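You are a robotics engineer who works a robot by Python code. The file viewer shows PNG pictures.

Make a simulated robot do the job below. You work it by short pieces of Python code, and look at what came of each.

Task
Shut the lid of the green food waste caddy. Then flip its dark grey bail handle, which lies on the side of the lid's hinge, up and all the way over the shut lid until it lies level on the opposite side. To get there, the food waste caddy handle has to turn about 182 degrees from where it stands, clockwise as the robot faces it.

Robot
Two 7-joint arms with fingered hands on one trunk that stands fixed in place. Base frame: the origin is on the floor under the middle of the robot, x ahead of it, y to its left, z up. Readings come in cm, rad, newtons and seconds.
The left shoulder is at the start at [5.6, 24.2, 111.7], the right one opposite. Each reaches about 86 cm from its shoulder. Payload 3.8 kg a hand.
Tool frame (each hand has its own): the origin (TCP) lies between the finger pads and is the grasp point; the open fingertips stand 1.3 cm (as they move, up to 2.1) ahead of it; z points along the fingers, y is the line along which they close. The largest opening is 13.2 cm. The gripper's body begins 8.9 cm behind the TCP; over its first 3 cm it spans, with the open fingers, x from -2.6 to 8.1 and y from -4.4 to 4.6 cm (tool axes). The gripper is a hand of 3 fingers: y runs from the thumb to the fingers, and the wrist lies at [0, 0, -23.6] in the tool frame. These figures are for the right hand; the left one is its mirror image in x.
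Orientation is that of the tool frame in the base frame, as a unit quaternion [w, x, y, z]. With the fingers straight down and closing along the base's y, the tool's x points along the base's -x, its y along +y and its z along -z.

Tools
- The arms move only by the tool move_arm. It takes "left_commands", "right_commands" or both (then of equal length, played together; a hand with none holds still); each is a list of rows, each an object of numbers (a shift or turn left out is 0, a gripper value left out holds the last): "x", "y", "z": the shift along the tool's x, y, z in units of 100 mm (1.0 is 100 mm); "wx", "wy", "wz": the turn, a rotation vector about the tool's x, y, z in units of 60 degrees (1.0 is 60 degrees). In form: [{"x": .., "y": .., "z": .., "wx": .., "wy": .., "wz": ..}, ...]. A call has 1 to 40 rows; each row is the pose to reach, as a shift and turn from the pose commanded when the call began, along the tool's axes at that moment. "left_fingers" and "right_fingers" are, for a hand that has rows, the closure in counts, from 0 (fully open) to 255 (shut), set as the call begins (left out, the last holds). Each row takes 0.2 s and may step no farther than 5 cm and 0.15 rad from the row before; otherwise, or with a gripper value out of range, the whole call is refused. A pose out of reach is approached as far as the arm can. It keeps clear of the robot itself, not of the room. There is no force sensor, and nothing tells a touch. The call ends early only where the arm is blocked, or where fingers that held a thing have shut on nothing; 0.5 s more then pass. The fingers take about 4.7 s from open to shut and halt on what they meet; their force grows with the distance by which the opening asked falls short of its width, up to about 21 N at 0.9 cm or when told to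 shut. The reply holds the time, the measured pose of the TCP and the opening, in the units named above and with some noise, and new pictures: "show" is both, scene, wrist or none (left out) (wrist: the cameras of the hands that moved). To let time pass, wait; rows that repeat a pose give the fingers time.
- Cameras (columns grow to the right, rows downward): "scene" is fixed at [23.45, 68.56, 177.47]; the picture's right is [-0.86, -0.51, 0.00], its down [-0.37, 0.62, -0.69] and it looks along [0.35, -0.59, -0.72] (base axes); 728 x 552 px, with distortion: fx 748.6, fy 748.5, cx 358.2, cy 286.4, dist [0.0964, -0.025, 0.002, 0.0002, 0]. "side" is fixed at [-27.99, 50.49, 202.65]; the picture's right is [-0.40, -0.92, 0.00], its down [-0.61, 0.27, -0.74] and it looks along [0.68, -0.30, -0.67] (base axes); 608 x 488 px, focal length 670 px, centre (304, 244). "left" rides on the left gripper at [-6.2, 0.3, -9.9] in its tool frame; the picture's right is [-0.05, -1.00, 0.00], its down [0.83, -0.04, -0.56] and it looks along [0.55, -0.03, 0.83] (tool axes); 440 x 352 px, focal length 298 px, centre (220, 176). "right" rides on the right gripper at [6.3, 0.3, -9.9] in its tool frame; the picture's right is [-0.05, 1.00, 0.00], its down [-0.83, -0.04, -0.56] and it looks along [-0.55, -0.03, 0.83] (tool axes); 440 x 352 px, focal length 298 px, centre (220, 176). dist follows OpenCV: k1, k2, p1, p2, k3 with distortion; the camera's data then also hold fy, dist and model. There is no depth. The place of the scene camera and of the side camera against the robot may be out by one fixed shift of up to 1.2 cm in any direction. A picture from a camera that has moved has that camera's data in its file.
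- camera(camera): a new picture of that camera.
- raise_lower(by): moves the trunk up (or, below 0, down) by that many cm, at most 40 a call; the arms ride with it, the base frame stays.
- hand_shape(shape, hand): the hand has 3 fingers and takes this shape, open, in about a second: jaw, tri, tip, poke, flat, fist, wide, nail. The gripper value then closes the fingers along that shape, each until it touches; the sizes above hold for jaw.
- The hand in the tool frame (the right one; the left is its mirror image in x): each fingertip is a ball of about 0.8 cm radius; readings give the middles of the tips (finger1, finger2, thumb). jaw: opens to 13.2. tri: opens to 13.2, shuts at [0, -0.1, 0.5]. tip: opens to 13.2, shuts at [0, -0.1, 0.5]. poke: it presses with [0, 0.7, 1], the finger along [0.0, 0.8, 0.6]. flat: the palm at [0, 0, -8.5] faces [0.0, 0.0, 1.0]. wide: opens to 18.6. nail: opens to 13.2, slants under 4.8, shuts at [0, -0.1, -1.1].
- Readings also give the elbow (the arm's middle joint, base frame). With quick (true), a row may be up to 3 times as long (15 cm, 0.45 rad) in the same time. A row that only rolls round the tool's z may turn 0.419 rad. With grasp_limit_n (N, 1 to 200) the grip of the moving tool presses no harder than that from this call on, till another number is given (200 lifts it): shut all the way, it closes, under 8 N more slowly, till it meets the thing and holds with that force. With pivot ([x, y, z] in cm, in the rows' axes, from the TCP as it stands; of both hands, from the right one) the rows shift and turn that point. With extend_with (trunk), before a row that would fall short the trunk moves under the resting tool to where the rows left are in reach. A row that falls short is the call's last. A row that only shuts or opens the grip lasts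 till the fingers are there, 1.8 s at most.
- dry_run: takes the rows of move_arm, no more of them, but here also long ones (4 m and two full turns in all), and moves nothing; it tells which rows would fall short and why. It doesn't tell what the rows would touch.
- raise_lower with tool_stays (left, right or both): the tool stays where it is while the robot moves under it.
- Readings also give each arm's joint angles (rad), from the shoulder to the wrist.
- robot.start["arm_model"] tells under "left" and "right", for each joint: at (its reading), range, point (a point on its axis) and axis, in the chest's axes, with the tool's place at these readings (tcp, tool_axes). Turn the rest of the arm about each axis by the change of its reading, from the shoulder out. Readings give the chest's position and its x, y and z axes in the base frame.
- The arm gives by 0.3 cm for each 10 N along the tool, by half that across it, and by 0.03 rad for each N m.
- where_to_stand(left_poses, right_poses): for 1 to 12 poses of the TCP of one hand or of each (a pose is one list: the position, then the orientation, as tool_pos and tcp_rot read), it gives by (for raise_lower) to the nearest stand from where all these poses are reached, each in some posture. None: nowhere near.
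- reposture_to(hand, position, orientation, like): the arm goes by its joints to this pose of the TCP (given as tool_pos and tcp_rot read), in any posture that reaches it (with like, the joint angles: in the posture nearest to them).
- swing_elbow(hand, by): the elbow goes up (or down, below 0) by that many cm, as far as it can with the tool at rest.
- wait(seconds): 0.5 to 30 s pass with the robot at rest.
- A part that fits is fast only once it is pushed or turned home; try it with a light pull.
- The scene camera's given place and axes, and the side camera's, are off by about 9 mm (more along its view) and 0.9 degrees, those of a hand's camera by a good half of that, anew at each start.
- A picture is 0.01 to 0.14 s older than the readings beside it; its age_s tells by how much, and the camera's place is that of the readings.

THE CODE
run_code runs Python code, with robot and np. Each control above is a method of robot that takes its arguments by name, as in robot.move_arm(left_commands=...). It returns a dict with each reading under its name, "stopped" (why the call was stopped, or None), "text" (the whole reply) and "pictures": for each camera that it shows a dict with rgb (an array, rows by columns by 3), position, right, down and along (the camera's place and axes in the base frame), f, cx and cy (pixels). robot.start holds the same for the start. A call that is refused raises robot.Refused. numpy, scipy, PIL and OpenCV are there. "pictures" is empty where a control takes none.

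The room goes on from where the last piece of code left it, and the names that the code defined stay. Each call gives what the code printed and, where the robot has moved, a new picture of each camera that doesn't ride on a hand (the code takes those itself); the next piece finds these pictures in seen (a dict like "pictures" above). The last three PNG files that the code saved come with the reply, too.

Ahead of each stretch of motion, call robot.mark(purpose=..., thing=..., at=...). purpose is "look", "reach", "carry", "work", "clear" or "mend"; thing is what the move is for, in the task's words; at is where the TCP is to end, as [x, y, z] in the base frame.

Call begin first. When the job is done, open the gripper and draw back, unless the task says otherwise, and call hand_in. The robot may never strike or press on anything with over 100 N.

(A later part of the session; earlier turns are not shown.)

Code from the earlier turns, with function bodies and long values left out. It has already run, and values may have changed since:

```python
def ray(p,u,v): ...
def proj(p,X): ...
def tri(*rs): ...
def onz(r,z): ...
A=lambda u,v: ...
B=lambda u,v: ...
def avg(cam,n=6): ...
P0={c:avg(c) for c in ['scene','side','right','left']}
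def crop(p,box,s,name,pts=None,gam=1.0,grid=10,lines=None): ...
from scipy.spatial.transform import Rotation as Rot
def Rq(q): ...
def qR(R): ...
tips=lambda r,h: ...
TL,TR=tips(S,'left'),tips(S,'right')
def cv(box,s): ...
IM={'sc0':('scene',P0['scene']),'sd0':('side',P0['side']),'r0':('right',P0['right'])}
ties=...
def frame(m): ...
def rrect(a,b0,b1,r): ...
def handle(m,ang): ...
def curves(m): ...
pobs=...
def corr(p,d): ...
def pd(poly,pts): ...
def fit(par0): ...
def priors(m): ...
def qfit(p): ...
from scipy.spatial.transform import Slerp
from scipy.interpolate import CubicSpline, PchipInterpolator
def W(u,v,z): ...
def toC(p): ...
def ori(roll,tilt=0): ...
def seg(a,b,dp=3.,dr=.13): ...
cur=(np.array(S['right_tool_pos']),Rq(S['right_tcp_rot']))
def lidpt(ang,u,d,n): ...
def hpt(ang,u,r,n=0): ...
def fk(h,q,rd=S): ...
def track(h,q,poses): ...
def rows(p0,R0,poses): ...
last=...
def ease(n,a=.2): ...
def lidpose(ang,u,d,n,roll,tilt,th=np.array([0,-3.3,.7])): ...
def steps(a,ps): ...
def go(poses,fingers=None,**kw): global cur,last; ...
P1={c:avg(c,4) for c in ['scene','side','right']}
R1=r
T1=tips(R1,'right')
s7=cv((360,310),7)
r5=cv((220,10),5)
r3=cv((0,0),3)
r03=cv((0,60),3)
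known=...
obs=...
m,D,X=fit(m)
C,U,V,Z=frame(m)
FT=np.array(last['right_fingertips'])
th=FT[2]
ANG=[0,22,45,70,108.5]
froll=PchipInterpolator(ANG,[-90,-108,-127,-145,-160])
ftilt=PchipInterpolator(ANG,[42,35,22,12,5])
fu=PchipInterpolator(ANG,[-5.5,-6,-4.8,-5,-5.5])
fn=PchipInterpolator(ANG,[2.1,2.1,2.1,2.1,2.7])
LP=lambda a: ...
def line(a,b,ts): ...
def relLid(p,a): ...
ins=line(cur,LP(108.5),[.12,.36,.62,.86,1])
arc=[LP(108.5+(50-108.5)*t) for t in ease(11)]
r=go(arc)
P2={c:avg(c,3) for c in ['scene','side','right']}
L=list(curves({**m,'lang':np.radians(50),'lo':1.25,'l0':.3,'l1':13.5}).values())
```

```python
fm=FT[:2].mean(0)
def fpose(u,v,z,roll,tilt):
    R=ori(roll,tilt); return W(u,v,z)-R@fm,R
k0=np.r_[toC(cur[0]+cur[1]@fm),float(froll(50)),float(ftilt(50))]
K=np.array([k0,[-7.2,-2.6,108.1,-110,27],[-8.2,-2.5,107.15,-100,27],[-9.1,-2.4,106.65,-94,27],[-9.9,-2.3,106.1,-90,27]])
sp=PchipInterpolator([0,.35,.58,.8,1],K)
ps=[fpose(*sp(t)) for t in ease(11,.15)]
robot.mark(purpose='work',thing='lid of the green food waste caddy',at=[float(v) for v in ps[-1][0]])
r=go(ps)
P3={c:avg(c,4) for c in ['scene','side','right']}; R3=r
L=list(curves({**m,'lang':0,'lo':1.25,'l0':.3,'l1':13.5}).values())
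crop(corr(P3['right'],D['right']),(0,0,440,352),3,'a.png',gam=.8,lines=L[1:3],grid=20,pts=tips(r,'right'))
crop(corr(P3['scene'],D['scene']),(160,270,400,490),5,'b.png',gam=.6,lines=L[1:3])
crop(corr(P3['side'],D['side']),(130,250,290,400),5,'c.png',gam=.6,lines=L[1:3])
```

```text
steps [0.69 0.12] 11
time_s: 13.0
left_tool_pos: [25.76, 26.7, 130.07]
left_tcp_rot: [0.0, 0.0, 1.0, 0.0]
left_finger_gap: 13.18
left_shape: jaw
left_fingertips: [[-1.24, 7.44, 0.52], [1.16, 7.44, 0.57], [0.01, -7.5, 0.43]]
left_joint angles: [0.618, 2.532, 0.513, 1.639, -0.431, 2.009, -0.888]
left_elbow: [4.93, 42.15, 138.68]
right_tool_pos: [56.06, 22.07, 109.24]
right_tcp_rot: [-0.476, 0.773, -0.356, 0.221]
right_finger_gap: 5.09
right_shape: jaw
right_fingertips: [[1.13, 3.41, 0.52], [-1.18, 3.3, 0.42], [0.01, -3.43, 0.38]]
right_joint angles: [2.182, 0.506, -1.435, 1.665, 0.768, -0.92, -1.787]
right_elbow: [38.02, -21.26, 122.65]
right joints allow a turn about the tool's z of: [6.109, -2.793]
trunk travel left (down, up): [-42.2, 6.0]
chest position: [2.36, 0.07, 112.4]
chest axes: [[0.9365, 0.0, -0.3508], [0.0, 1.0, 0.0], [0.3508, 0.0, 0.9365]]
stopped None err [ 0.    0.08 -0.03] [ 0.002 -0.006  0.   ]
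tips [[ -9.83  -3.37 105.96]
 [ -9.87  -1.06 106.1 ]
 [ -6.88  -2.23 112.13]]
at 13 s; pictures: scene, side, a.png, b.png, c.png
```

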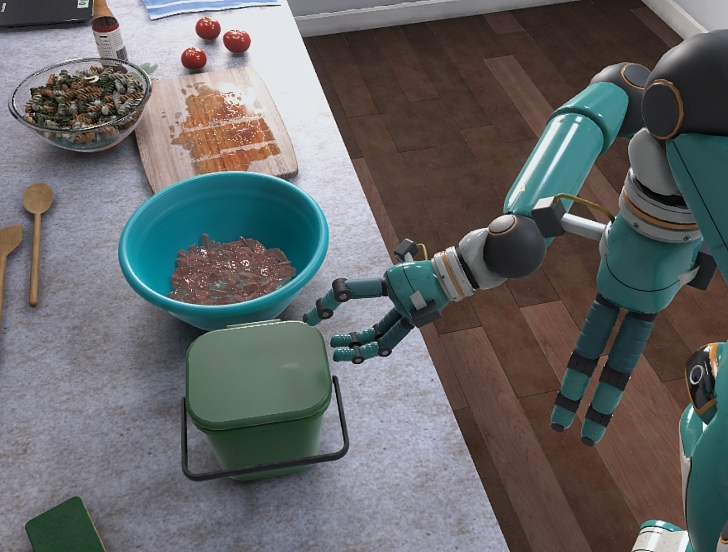

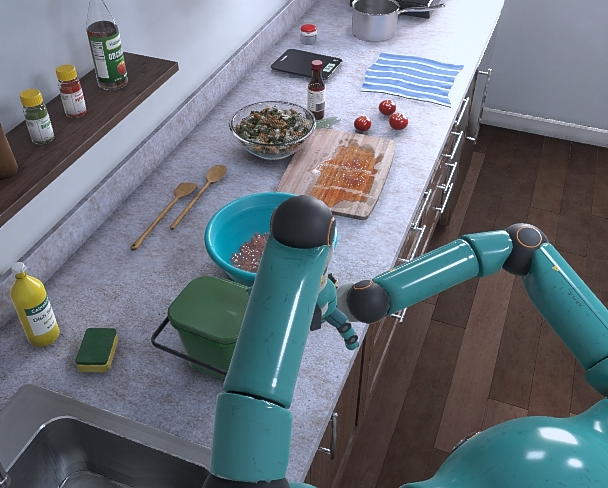

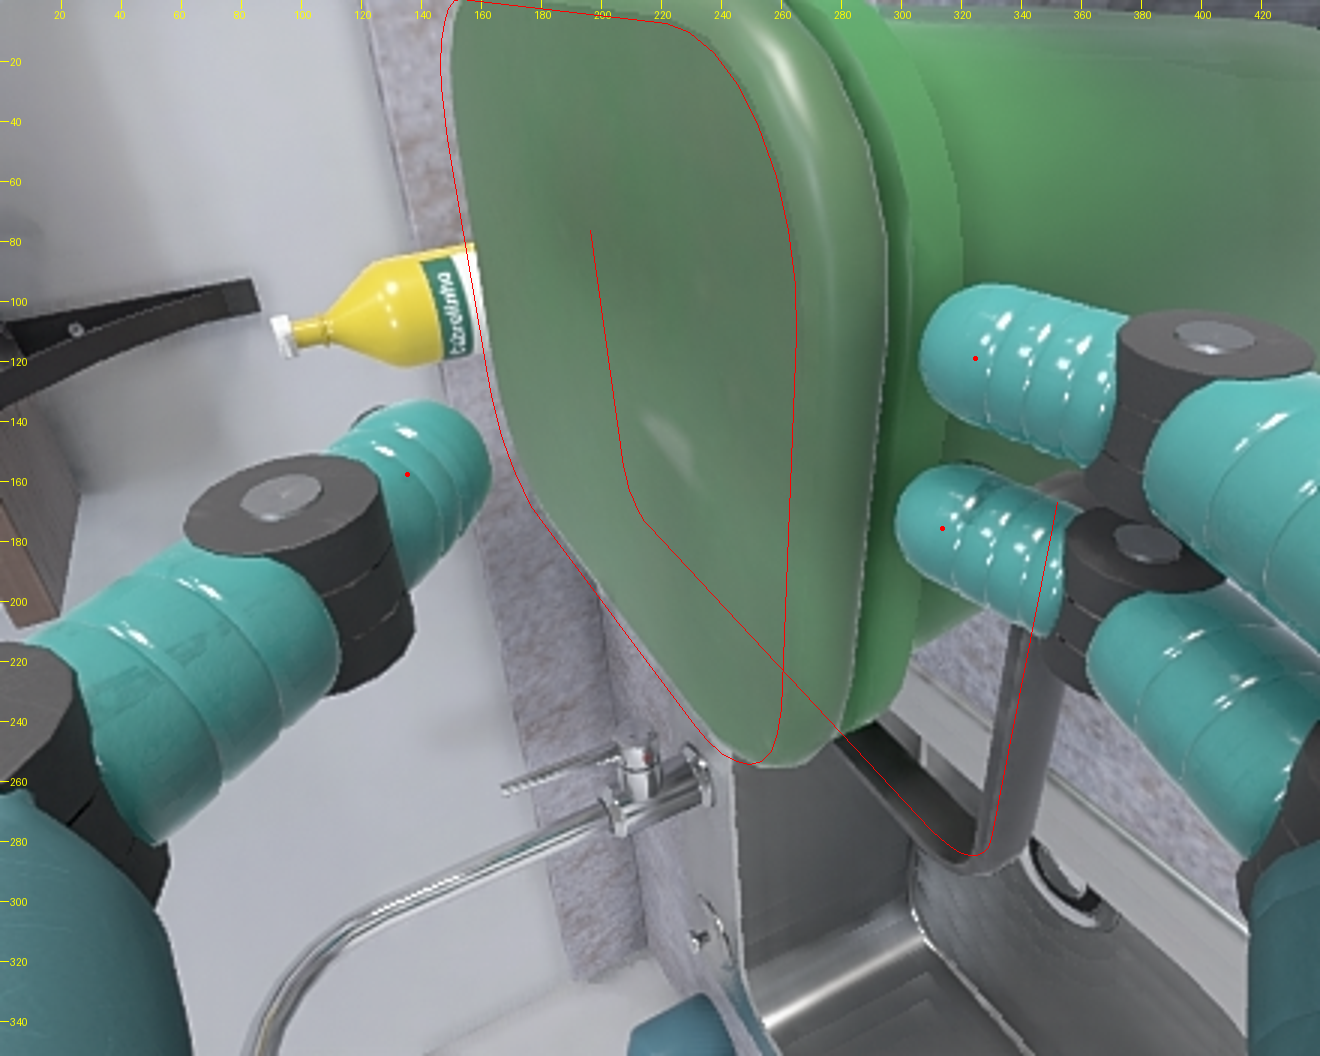

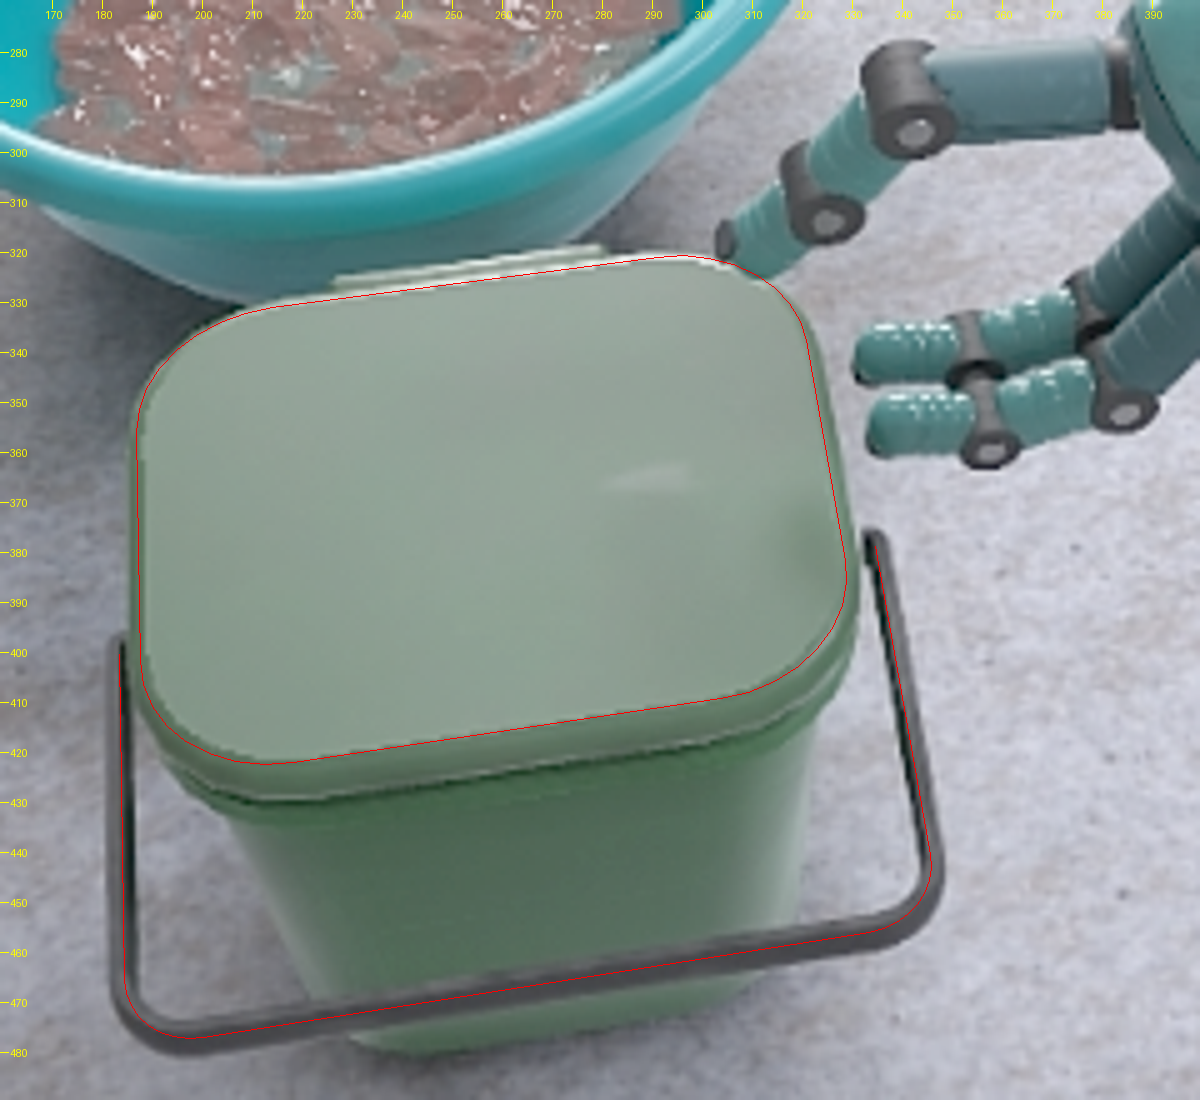

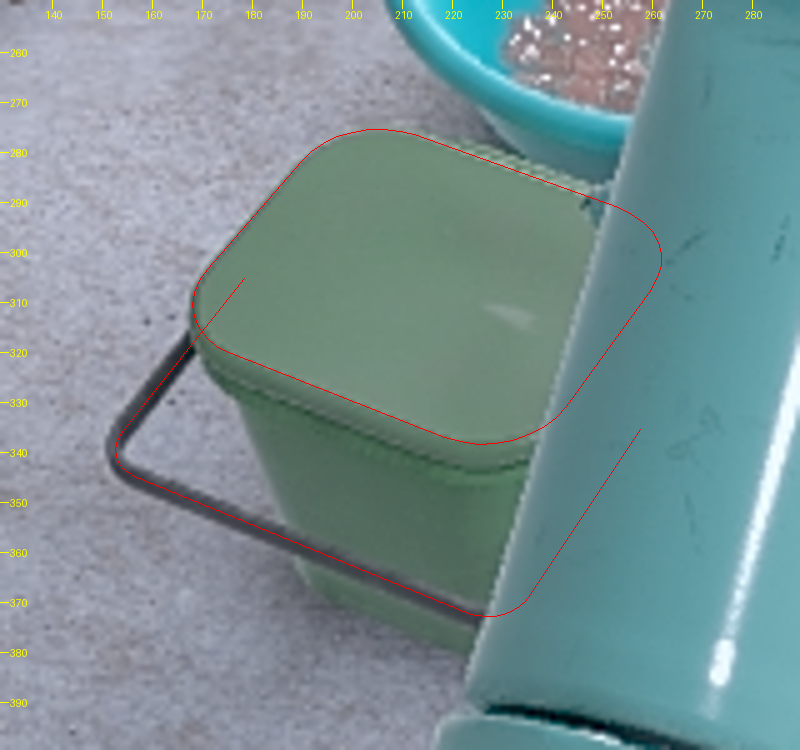

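```python
IM['r2']=('right',P2['right']); IM['r3']=('right',P3['right'])
obs+=[('r2','rim',r3((930,82),(970,97),(1100,200),(1220,298),(1060,678),(900,795),(830,826))),
 ('r2','handle',r3((735,915),(770,1000),(805,1030),(900,978),(1100,853))),
 ('r3','handle',r3((1030,690),(1010,800),(880,757),(935,820)))]
pobs+=[('r2','handle',-1,r3((1157,820))[0])]
m,D,X=qfit(m)
C,U,V,Z=frame(m); L=list(curves({**m,'lang':0,'lo':1.25,'l0':.3,'l1':13.5}).values())
H=handle(m,m['hang']); HL=[H+.5*Z,H-.5*Z]
crop(corr(P2['right'],D['right']),(200,220,440,352),5,'a.png',gam=.7,lines=HL,grid=20)
crop(corr(P3['right'],D['right']),(240,130,400,310),6,'b.png',gam=.7,lines=HL,grid=20)
crop(corr(P1['right'],D['right']),(240,130,400,260),6,'c.png',gam=.7,lines=HL,grid=20)
print(np.degrees(m['hang']),np.degrees(m['yaw']))
```

```text
{'cx': (61.44, 0.06), 'cy': (29.53, 0.05), 'yaw': (0.71, 0.0), 'zr': (105.8, 0.06), 'a': (7.47, 0.05), 'b': (6.25, 0.04), 'r': (3.2, 0.15), 'zh': (102.87, 0.15), 'ha': (9.17, 0.05), 'hL': (10.19, 0.09), 'hr': (1.66, 0.16), 'hang': (-0.07, 0.02), 'hv': (0.03, 0.08), 'lang': (1.92, 0.02), 'lo': (0.96, 0.15), 'la': (8.05, 0.14), 'l0': (-0.54, 0.6), 'l1': (14.5, 0.57), 'lr': (3.29, 0.53), 'tu': (3.41, 0.1), 'tv': (11.67, 0.32), 'tz': (119.68, 0.42), 'bx': (82.07, 0.31), 'by': (9.81, 0.19), 'bz': (102.9, 0.29), 'br': (15.28, 0.12), 'ex': (39.03, 0.18), 'eyaw': (0.78, 0.0), 'ez': (90.67, 0.47)}
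{'scene': array([-8.05e-01,  6.60e-02, -1.01e+00, -7.00e-03,  1.00e-03,  0.00e+00]), 'side': array([-0.067, -0.291,  0.384,  0.008,  0.005, -0.002]), 'right': array([-0.48 ,  0.313,  1.28 , -0.009,  0.008,  0.   ]), 'left': array([ 0., -0.,  0., -0.,  0., -0.])}
-3.852084216373798 40.39952288859338
at 13 s; pictures: a.png, b.png, c.png
```

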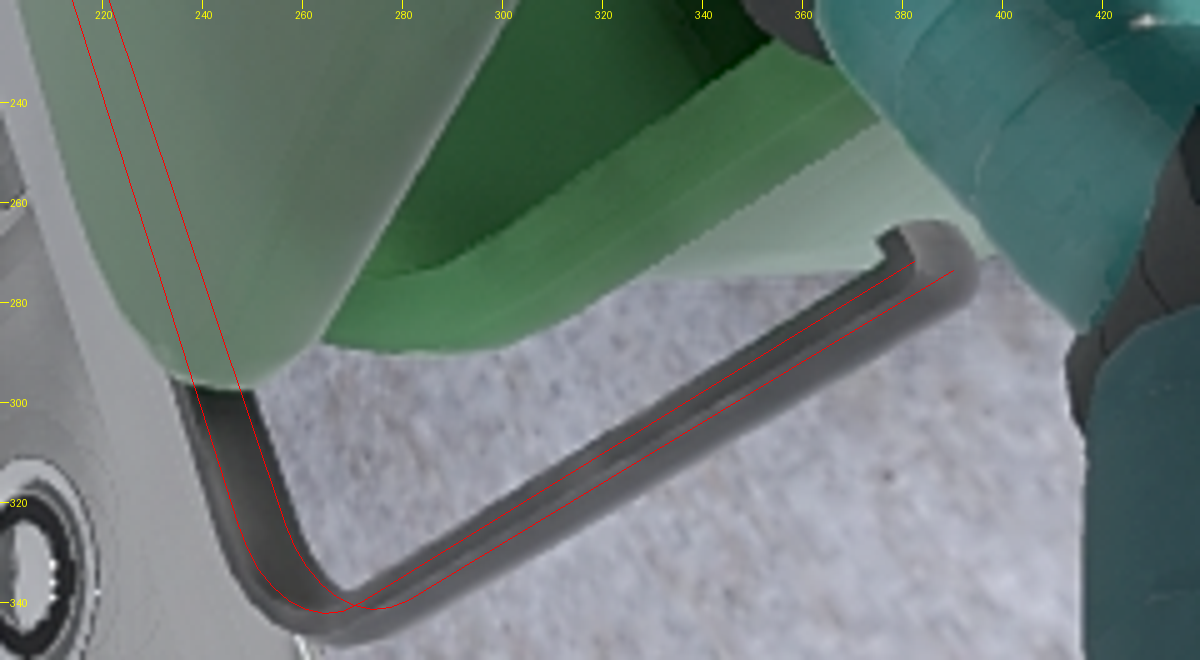

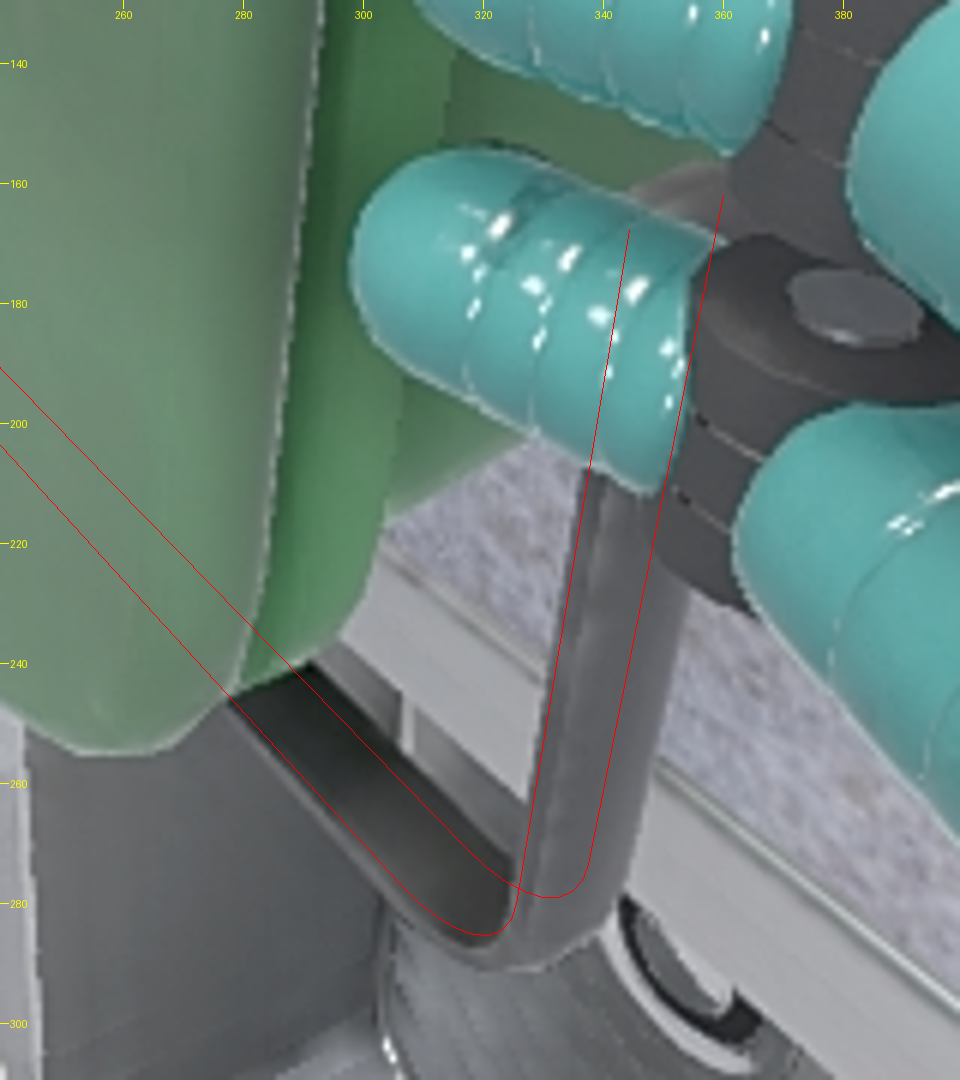

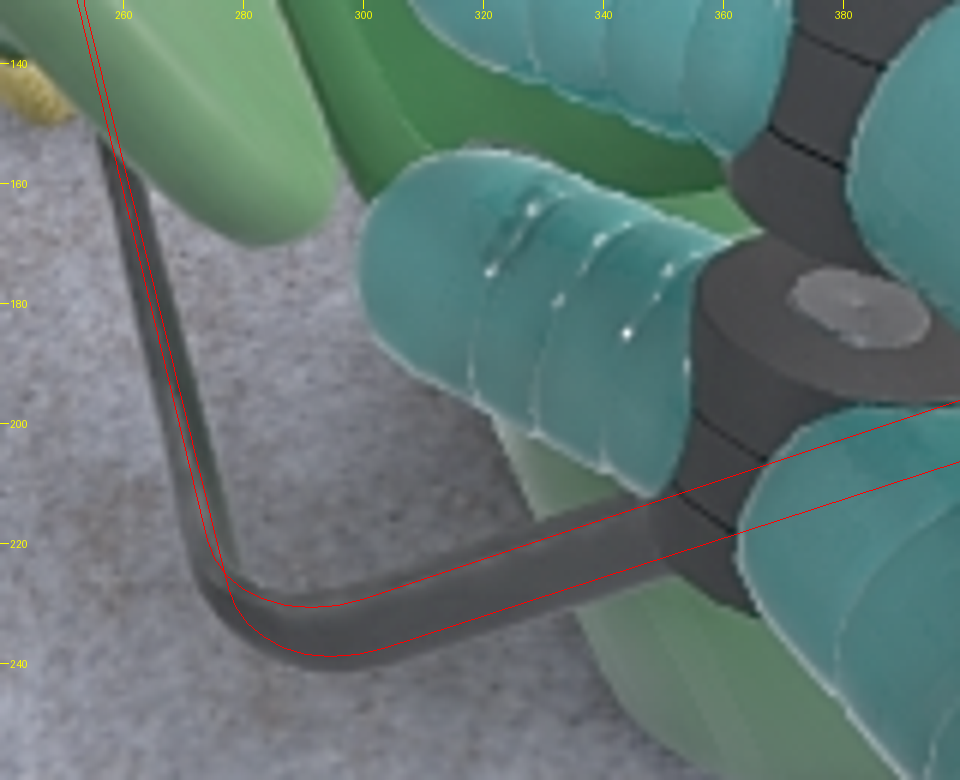

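```python
p0=cur[0]; p1=W(-15.5,4.5,105.5); p2=hpt(-3.8,-12.6,9.4)
sl=Slerp([0,1],Rot.from_matrix([cur[1],ori(-93)]))
ps=[((1-t)**2*p0+2*t*(1-t)*p1+t*t*p2,sl(min(t,1)).as_matrix()) for t in ease(9,.25)]
for p,R in ps: print(toC(p+FT@R.T).round(1).tolist())
print(robot.dry_run(right_commands=rows(*cur,ps+[(hpt(a,-8.6,9.4),ori(-90+a)) for a in np.linspace(-3,186,10)]))['text'])
robot.mark(purpose='reach',thing='dark grey bail handle',at=[float(v) for v in hpt(-3.8,-8.6,9.4)])
r=go(ps,188)
P4={c:avg(c,4) for c in ['scene','side','right']}; R4=r
HL=[H+.6*Z,H-.6*Z]
crop(corr(P4['right'],D['right']),(0,0,440,352),3,'a.png',gam=.7,lines=HL,grid=20,pts=tips(r,'right'))
crop(corr(P4['scene'],D['scene']),(260,350,460,510),6,'b.png',gam=.6,lines=HL,pts=tips(r,'right'))
```

```text
[[-10.6, -2.8, 105.7], [-10.7, -0.4, 105.7], [-7.8, -1.6, 111.8]]
[[-11.6, -1.4, 104.8], [-11.7, 1.0, 104.8], [-9.2, -0.1, 111.1]]
[[-12.6, 0.3, 103.8], [-12.7, 2.7, 103.8], [-10.6, 1.6, 110.2]]
[[-13.2, 2.0, 102.8], [-13.3, 4.3, 102.8], [-11.6, 3.3, 109.3]]
[[-13.5, 3.5, 101.8], [-13.6, 5.9, 101.8], [-12.3, 4.9, 108.4]]
[[-13.4, 5.0, 100.9], [-13.5, 7.4, 100.9], [-12.6, 6.4, 107.6]]
[[-13.0, 6.4, 100.0], [-13.1, 8.8, 99.9], [-12.6, 7.9, 106.7]]
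[[-12.4, 7.5, 99.3], [-12.5, 9.9, 99.2], [-12.4, 9.0, 106.0]]
[[-12.1, 8.0, 99.0], [-12.2, 10.4, 98.9], [-12.2, 9.6, 105.7]]
every row is in reach
right fingertips at the last pose, as now bent (base frame): [[60.8, 17.8, 105.4], [62.3, 16.0, 105.1], [61.0, 17.4, 98.5]]
steps [2.307 0.064] 9
time_s: 15.2
left_tool_pos: [25.74, 26.71, 130.09]
left_tcp_rot: [0.0, 0.0, 1.0, 0.0]
left_finger_gap: 13.18
left_shape: jaw
left_fingertips: [[-1.24, 7.44, 0.52], [1.16, 7.44, 0.57], [0.01, -7.5, 0.43]]
left_joint angles: [0.62, 2.534, 0.513, 1.637, -0.431, 2.011, -0.888]
left_elbow: [4.93, 42.15, 138.68]
right_tool_pos: [45.74, 28.48, 102.32]
right_tcp_rot: [-0.634, 0.649, -0.281, 0.314]
right_finger_gap: 3.51
right_shape: jaw
right_fingertips: [[1.18, 2.52, 0.52], [-1.22, 2.52, 0.48], [0.04, -2.59, 0.46]]
right_joint angles: [1.946, 0.171, -1.616, 1.782, -0.182, -1.344, -1.307]
right_elbow: [37.63, -13.21, 111.48]
right joints allow a turn about the tool's z of: [3.142, -2.967]
trunk travel left (down, up): [-42.2, 6.0]
chest position: [2.37, 0.07, 112.36]
chest axes: [[0.9361, 0.0, -0.3518], [0.0, 1.0, 0.0], [0.3518, 0.0, 0.9361]]
stopped None err [-0.02 -0.03  0.07] [ 0.001  0.    -0.003]
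tips [[-12.12   8.06  99.86]
 [-12.15  10.46  99.74]
 [-12.18   9.46 104.91]]
at 15 s; pictures: scene, side, a.png, b.png
```

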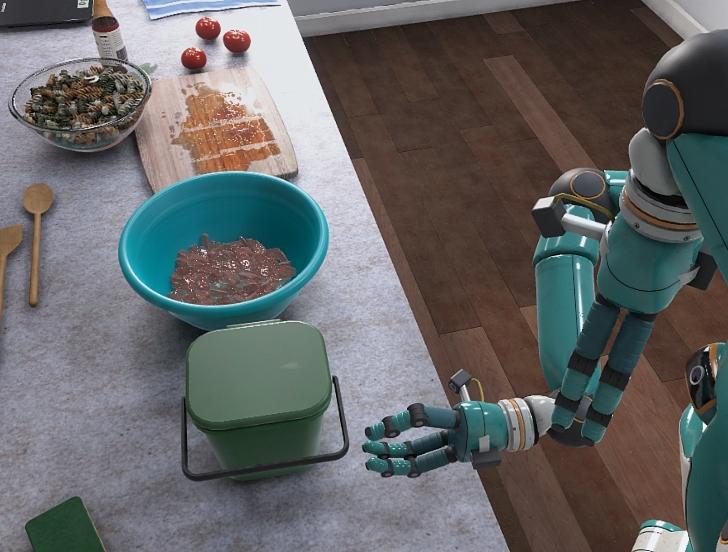

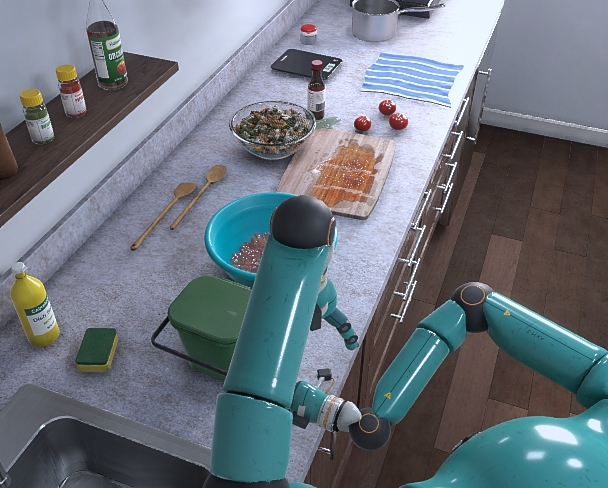

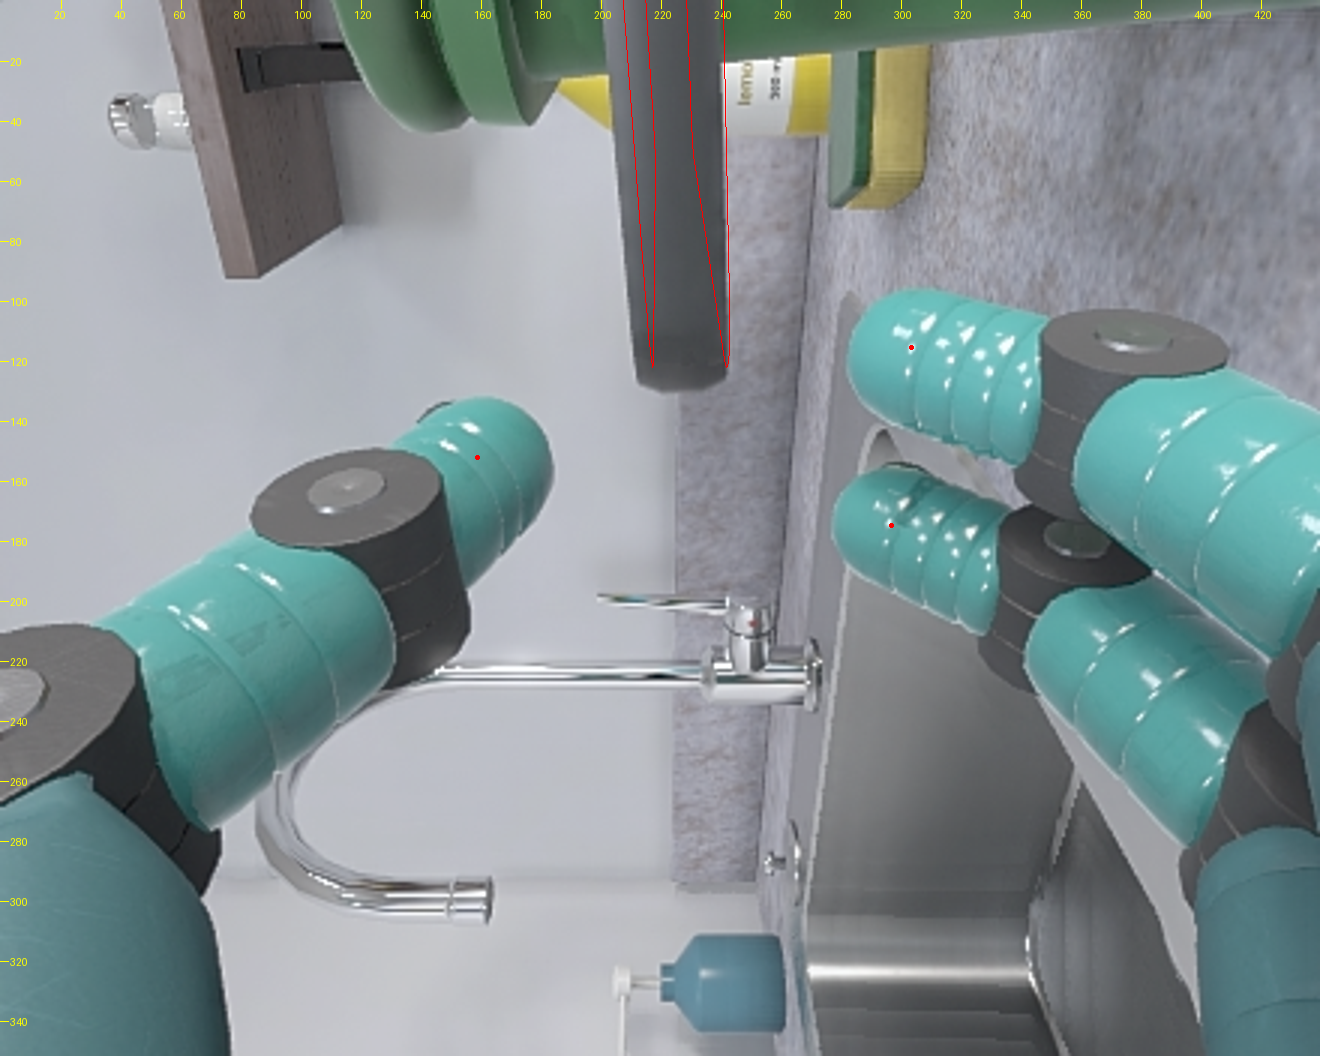

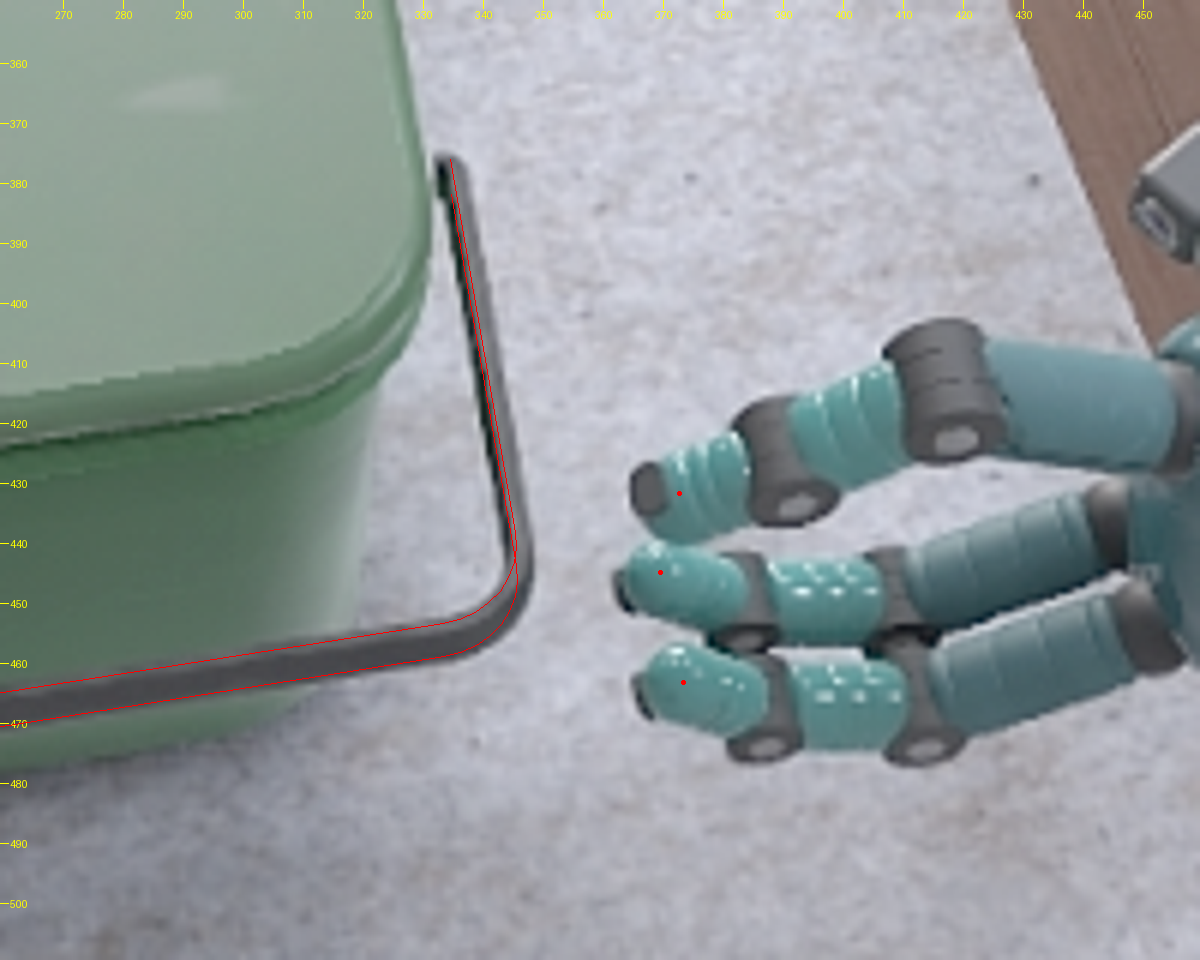

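```python
RG,UG=9.25,-8.85
g=(hpt(-3.3,UG,RG),ori(-93.3))
robot.mark(purpose='reach',thing='dark grey bail handle',at=[float(v) for v in g[0]])
r=go(line(cur,g,[.2,.55,.87,1]))
r=go([g],230)
P5={c:avg(c,4) for c in ['scene','side','right']}; R5=r
crop(corr(P5['right'],D['right']),(0,0,440,352),3,'a.png',gam=.7,lines=HL,grid=20,pts=tips(r,'right'))
crop(corr(P5['scene'],D['scene']),(260,350,460,510),6,'b.png',gam=.6,pts=tips(r,'right'))
```

```text
steps [1.314 0.002] 4
time_s: 16.5
left_tool_pos: [25.76, 26.7, 130.07]
left_tcp_rot: [0.0, 0.0, 1.0, 0.0]
left_finger_gap: 13.18
left_shape: jaw
left_fingertips: [[-1.24, 7.44, 0.52], [1.16, 7.44, 0.57], [0.01, -7.5, 0.43]]
left_joint angles: [0.62, 2.532, 0.513, 1.637, -0.431, 2.011, -0.888]
left_elbow: [4.93, 42.15, 138.68]
right_tool_pos: [48.55, 30.98, 102.3]
right_tcp_rot: [-0.633, 0.649, -0.281, 0.313]
right_finger_gap: 3.51
right_shape: jaw
right_fingertips: [[1.18, 2.52, 0.52], [-1.22, 2.52, 0.48], [0.04, -2.59, 0.46]]
right_joint angles: [1.953, 0.133, -1.6, 1.623, -0.171, -1.223, -1.299]
right_elbow: [37.07, -12.11, 111.42]
right joints allow a turn about the tool's z of: [2.967, -2.967]
trunk travel left (down, up): [-42.2, 6.0]
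chest position: [2.37, 0.07, 112.35]
chest axes: [[0.9361, 0.0, -0.3518], [0.0, 1.0, 0.0], [0.3518, 0.0, 0.9361]]
stopped None err [-0.16  0.15 -0.04] [ 0.004  0.006 -0.002]
tips [[ -8.36   8.15  99.84]
 [ -8.4   10.54  99.72]
 [ -8.41   9.54 104.89]]
steps [0. 0.] 1
time_s: 18.0
left_tool_pos: [25.76, 26.7, 130.07]
left_tcp_rot: [0.0, 0.0, 1.0, 0.0]
left_finger_gap: 13.18
left_shape: jaw
left_fingertips: [[-1.24, 7.44, 0.52], [1.16, 7.44, 0.57], [0.01, -7.5, 0.43]]
left_joint angles: [0.62, 2.532, 0.513, 1.637, -0.431, 2.011, -0.888]
left_elbow: [4.93, 42.15, 138.68]
right_tool_pos: [48.58, 30.98, 102.34]
right_tcp_rot: [-0.633, 0.649, -0.281, 0.313]
right_finger_gap: 1.5
right_shape: jaw
right_fingertips: [[1.2, 0.97, 0.32], [-1.19, 1.34, 0.42], [0.01, -1.28, 0.29]]
right_joint angles: [1.955, 0.133, -1.6, 1.623, -0.171, -1.222, -1.3]
right_elbow: [37.39, -11.91, 111.42]
right joints allow a turn about the tool's z of: [2.967, -2.967]
trunk travel left (down, up): [-42.2, 6.0]
chest position: [2.37, 0.07, 112.36]
chest axes: [[0.9361, 0.0, -0.3518], [0.0, 1.0, 0.0], [0.3518, 0.0, 0.9361]]
stopped None err [-0.13  0.15 -0.  ] [ 0.004  0.006 -0.002]
tips [[ -8.54   8.18 101.43]
 [ -8.43  10.55 100.94]
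 [ -8.56   9.49 103.62]]
at 18 s; pictures: scene, side, a.png, b.png
```

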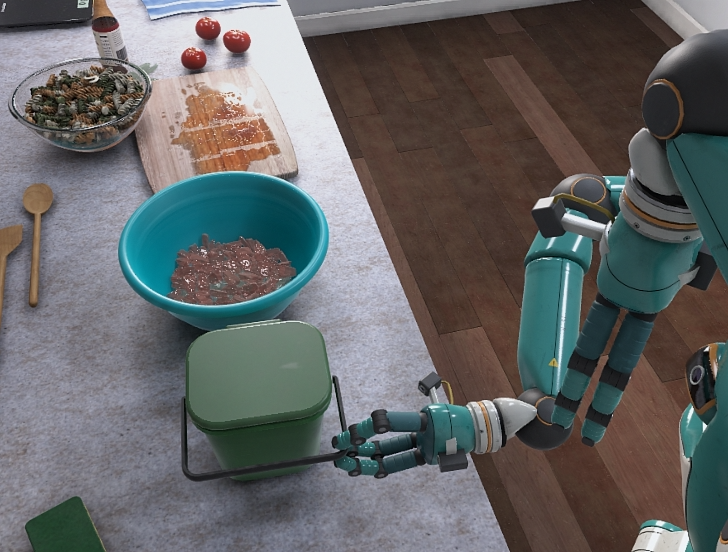

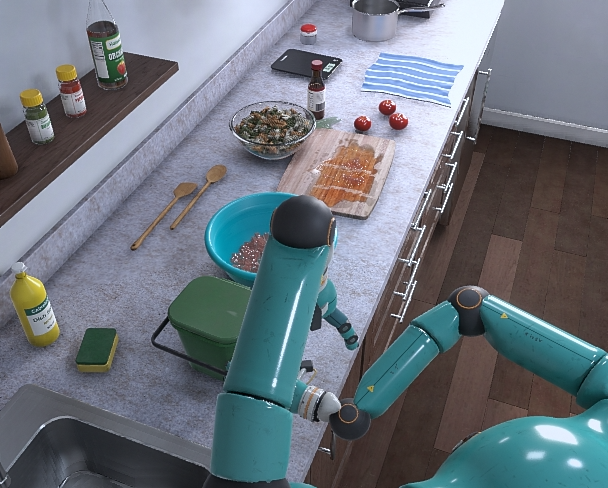

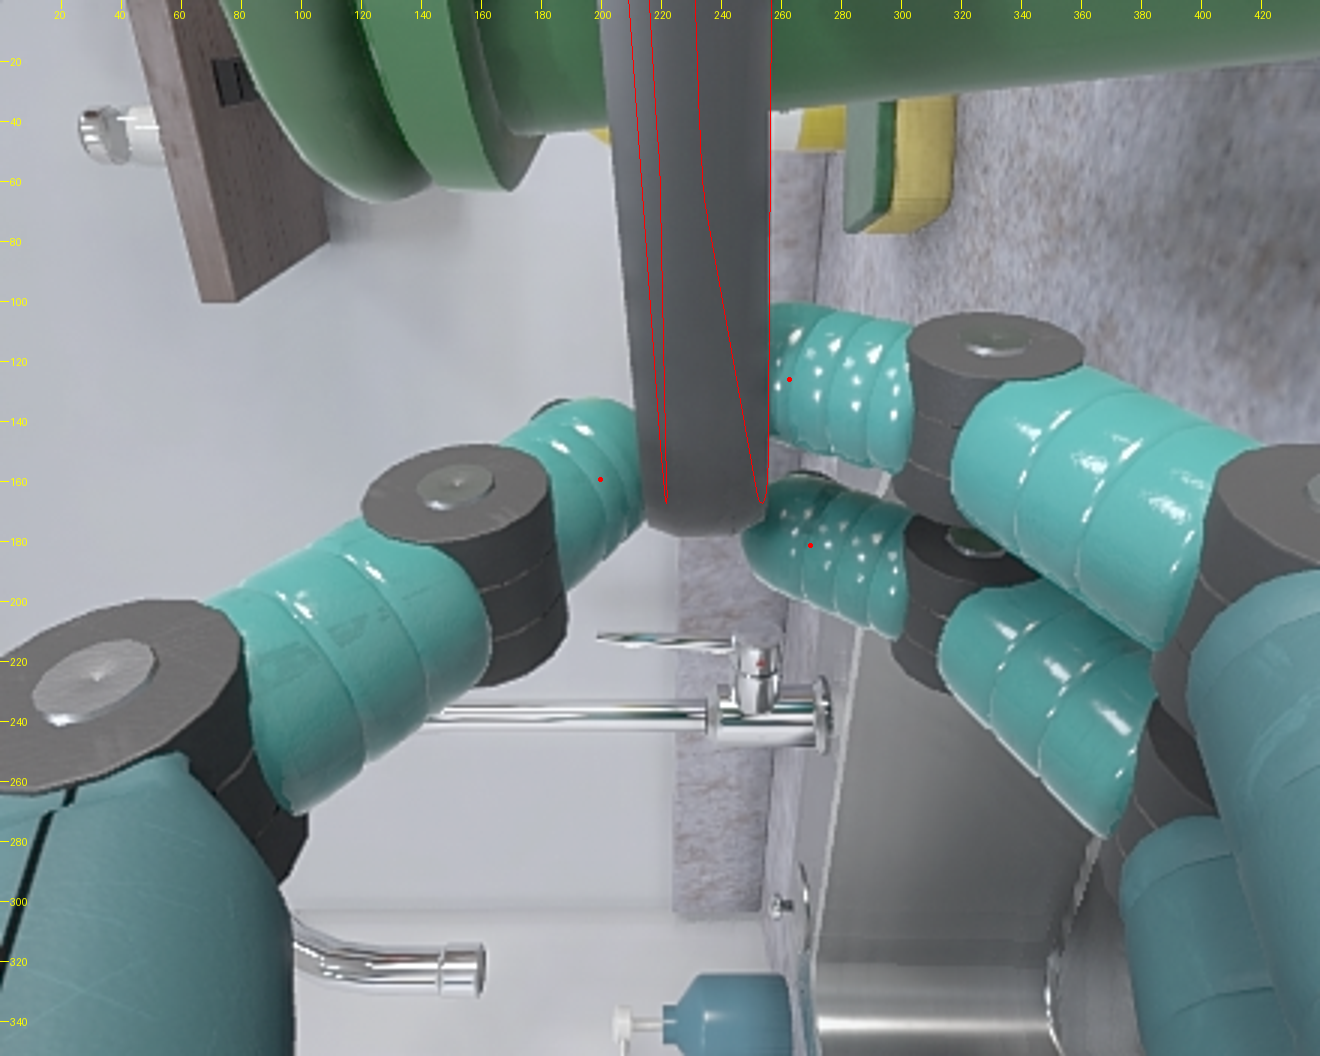

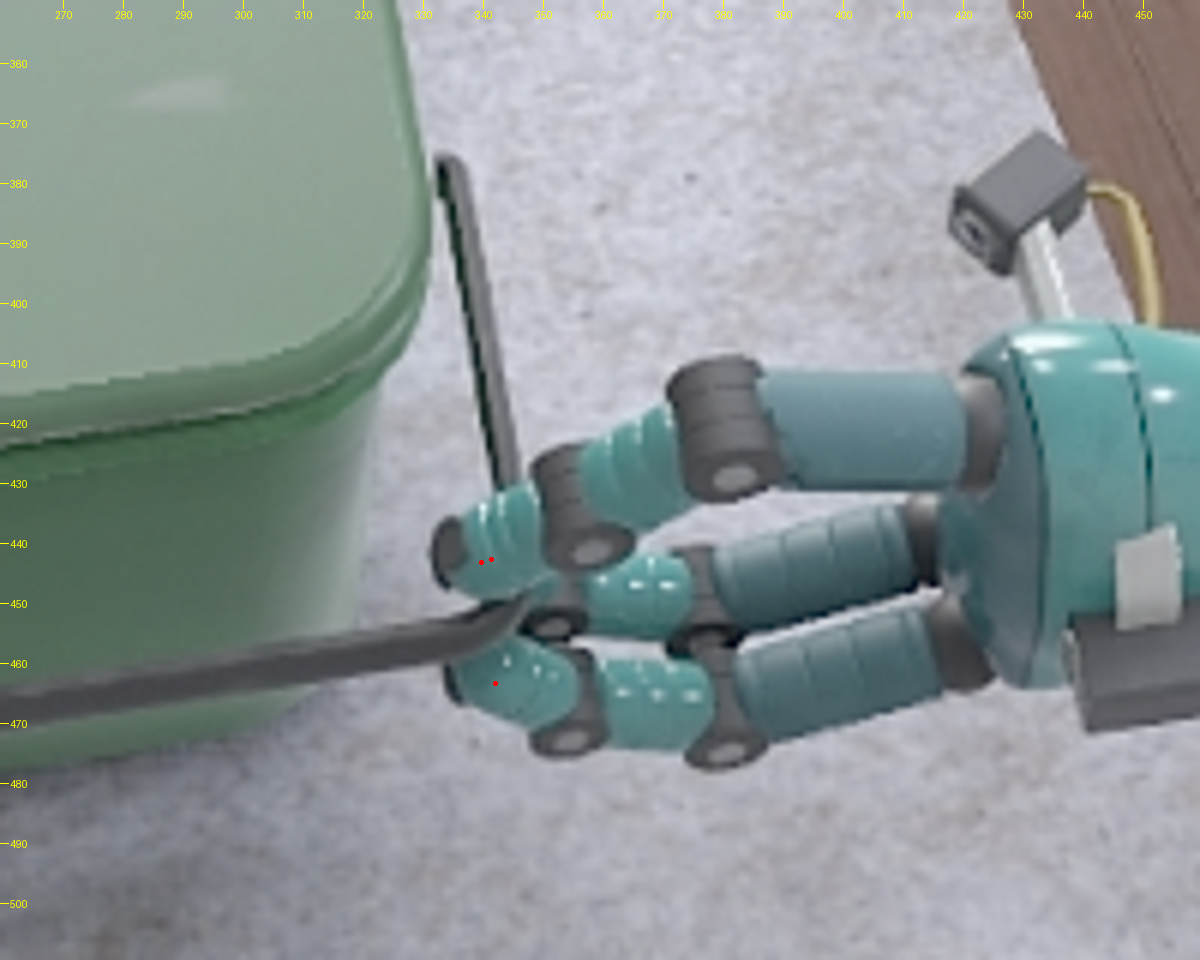

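```python
HP=lambda a:(hpt(a,UG,RG),ori(-90+a))
ps=[HP(-3.3+(100+3.3)*t) for t in ease(17,.15)]
robot.mark(purpose='work',thing='dark grey bail handle',at=[float(v) for v in HP(180)[0]])
r=go(ps)
P6={c:avg(c,4) for c in ['scene','side','right']}; R6=r
LL=[handle(m,np.radians(100)),L[2]]
crop(corr(P6['right'],D['right']),(0,0,440,352),3,'a.png',gam=.7,lines=LL[:1],grid=20,pts=tips(r,'right'))
crop(corr(P6['scene'],D['scene']),(160,270,400,490),5,'b.png',gam=.6,lines=LL)
crop(corr(P6['side'],D['side']),(130,250,290,400),5,'c.png',gam=.6,lines=LL)
```

```text
steps [1.1   0.119] 17
time_s: 21.8
left_tool_pos: [25.76, 26.71, 130.07]
left_tcp_rot: [0.0, 0.0, 1.0, 0.0]
left_finger_gap: 13.18
left_shape: jaw
left_fingertips: [[-1.24, 7.44, 0.52], [1.16, 7.44, 0.57], [0.01, -7.5, 0.43]]
left_joint angles: [0.618, 2.532, 0.513, 1.639, -0.431, 2.009, -0.888]
left_elbow: [4.93, 42.15, 138.68]
right_tool_pos: [55.77, 22.6, 111.92]
right_tcp_rot: [0.641, -0.186, 0.682, 0.301]
right_finger_gap: 1.22
right_shape: jaw
right_fingertips: [[1.25, 1.46, 0.42], [-1.19, 1.41, 0.45], [-0.04, -1.46, 0.4]]
right_joint angles: [1.468, 0.222, -0.845, 1.777, -0.079, -0.99, -0.422]
right_elbow: [35.93, -19.76, 99.08]
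right joints allow a turn about the tool's z of: [1.745, -4.887]
trunk travel left (down, up): [-42.2, 6.0]
chest position: [2.36, 0.08, 112.4]
chest axes: [[0.9365, -0.0001, -0.3506], [0.0, 1.0, -0.0001], [0.3506, 0.0001, 0.9365]]
stopped None err [ 0.03  0.02 -0.06] [-0.    -0.002  0.   ]
tips [[-8.3900e+00  4.0000e-02  1.1094e+02]
 [-8.3600e+00 -4.2000e-01  1.1334e+02]
 [-8.4100e+00 -3.0500e+00  1.1171e+02]]
at 22 s; pictures: scene, side, a.png, b.png, c.png
```

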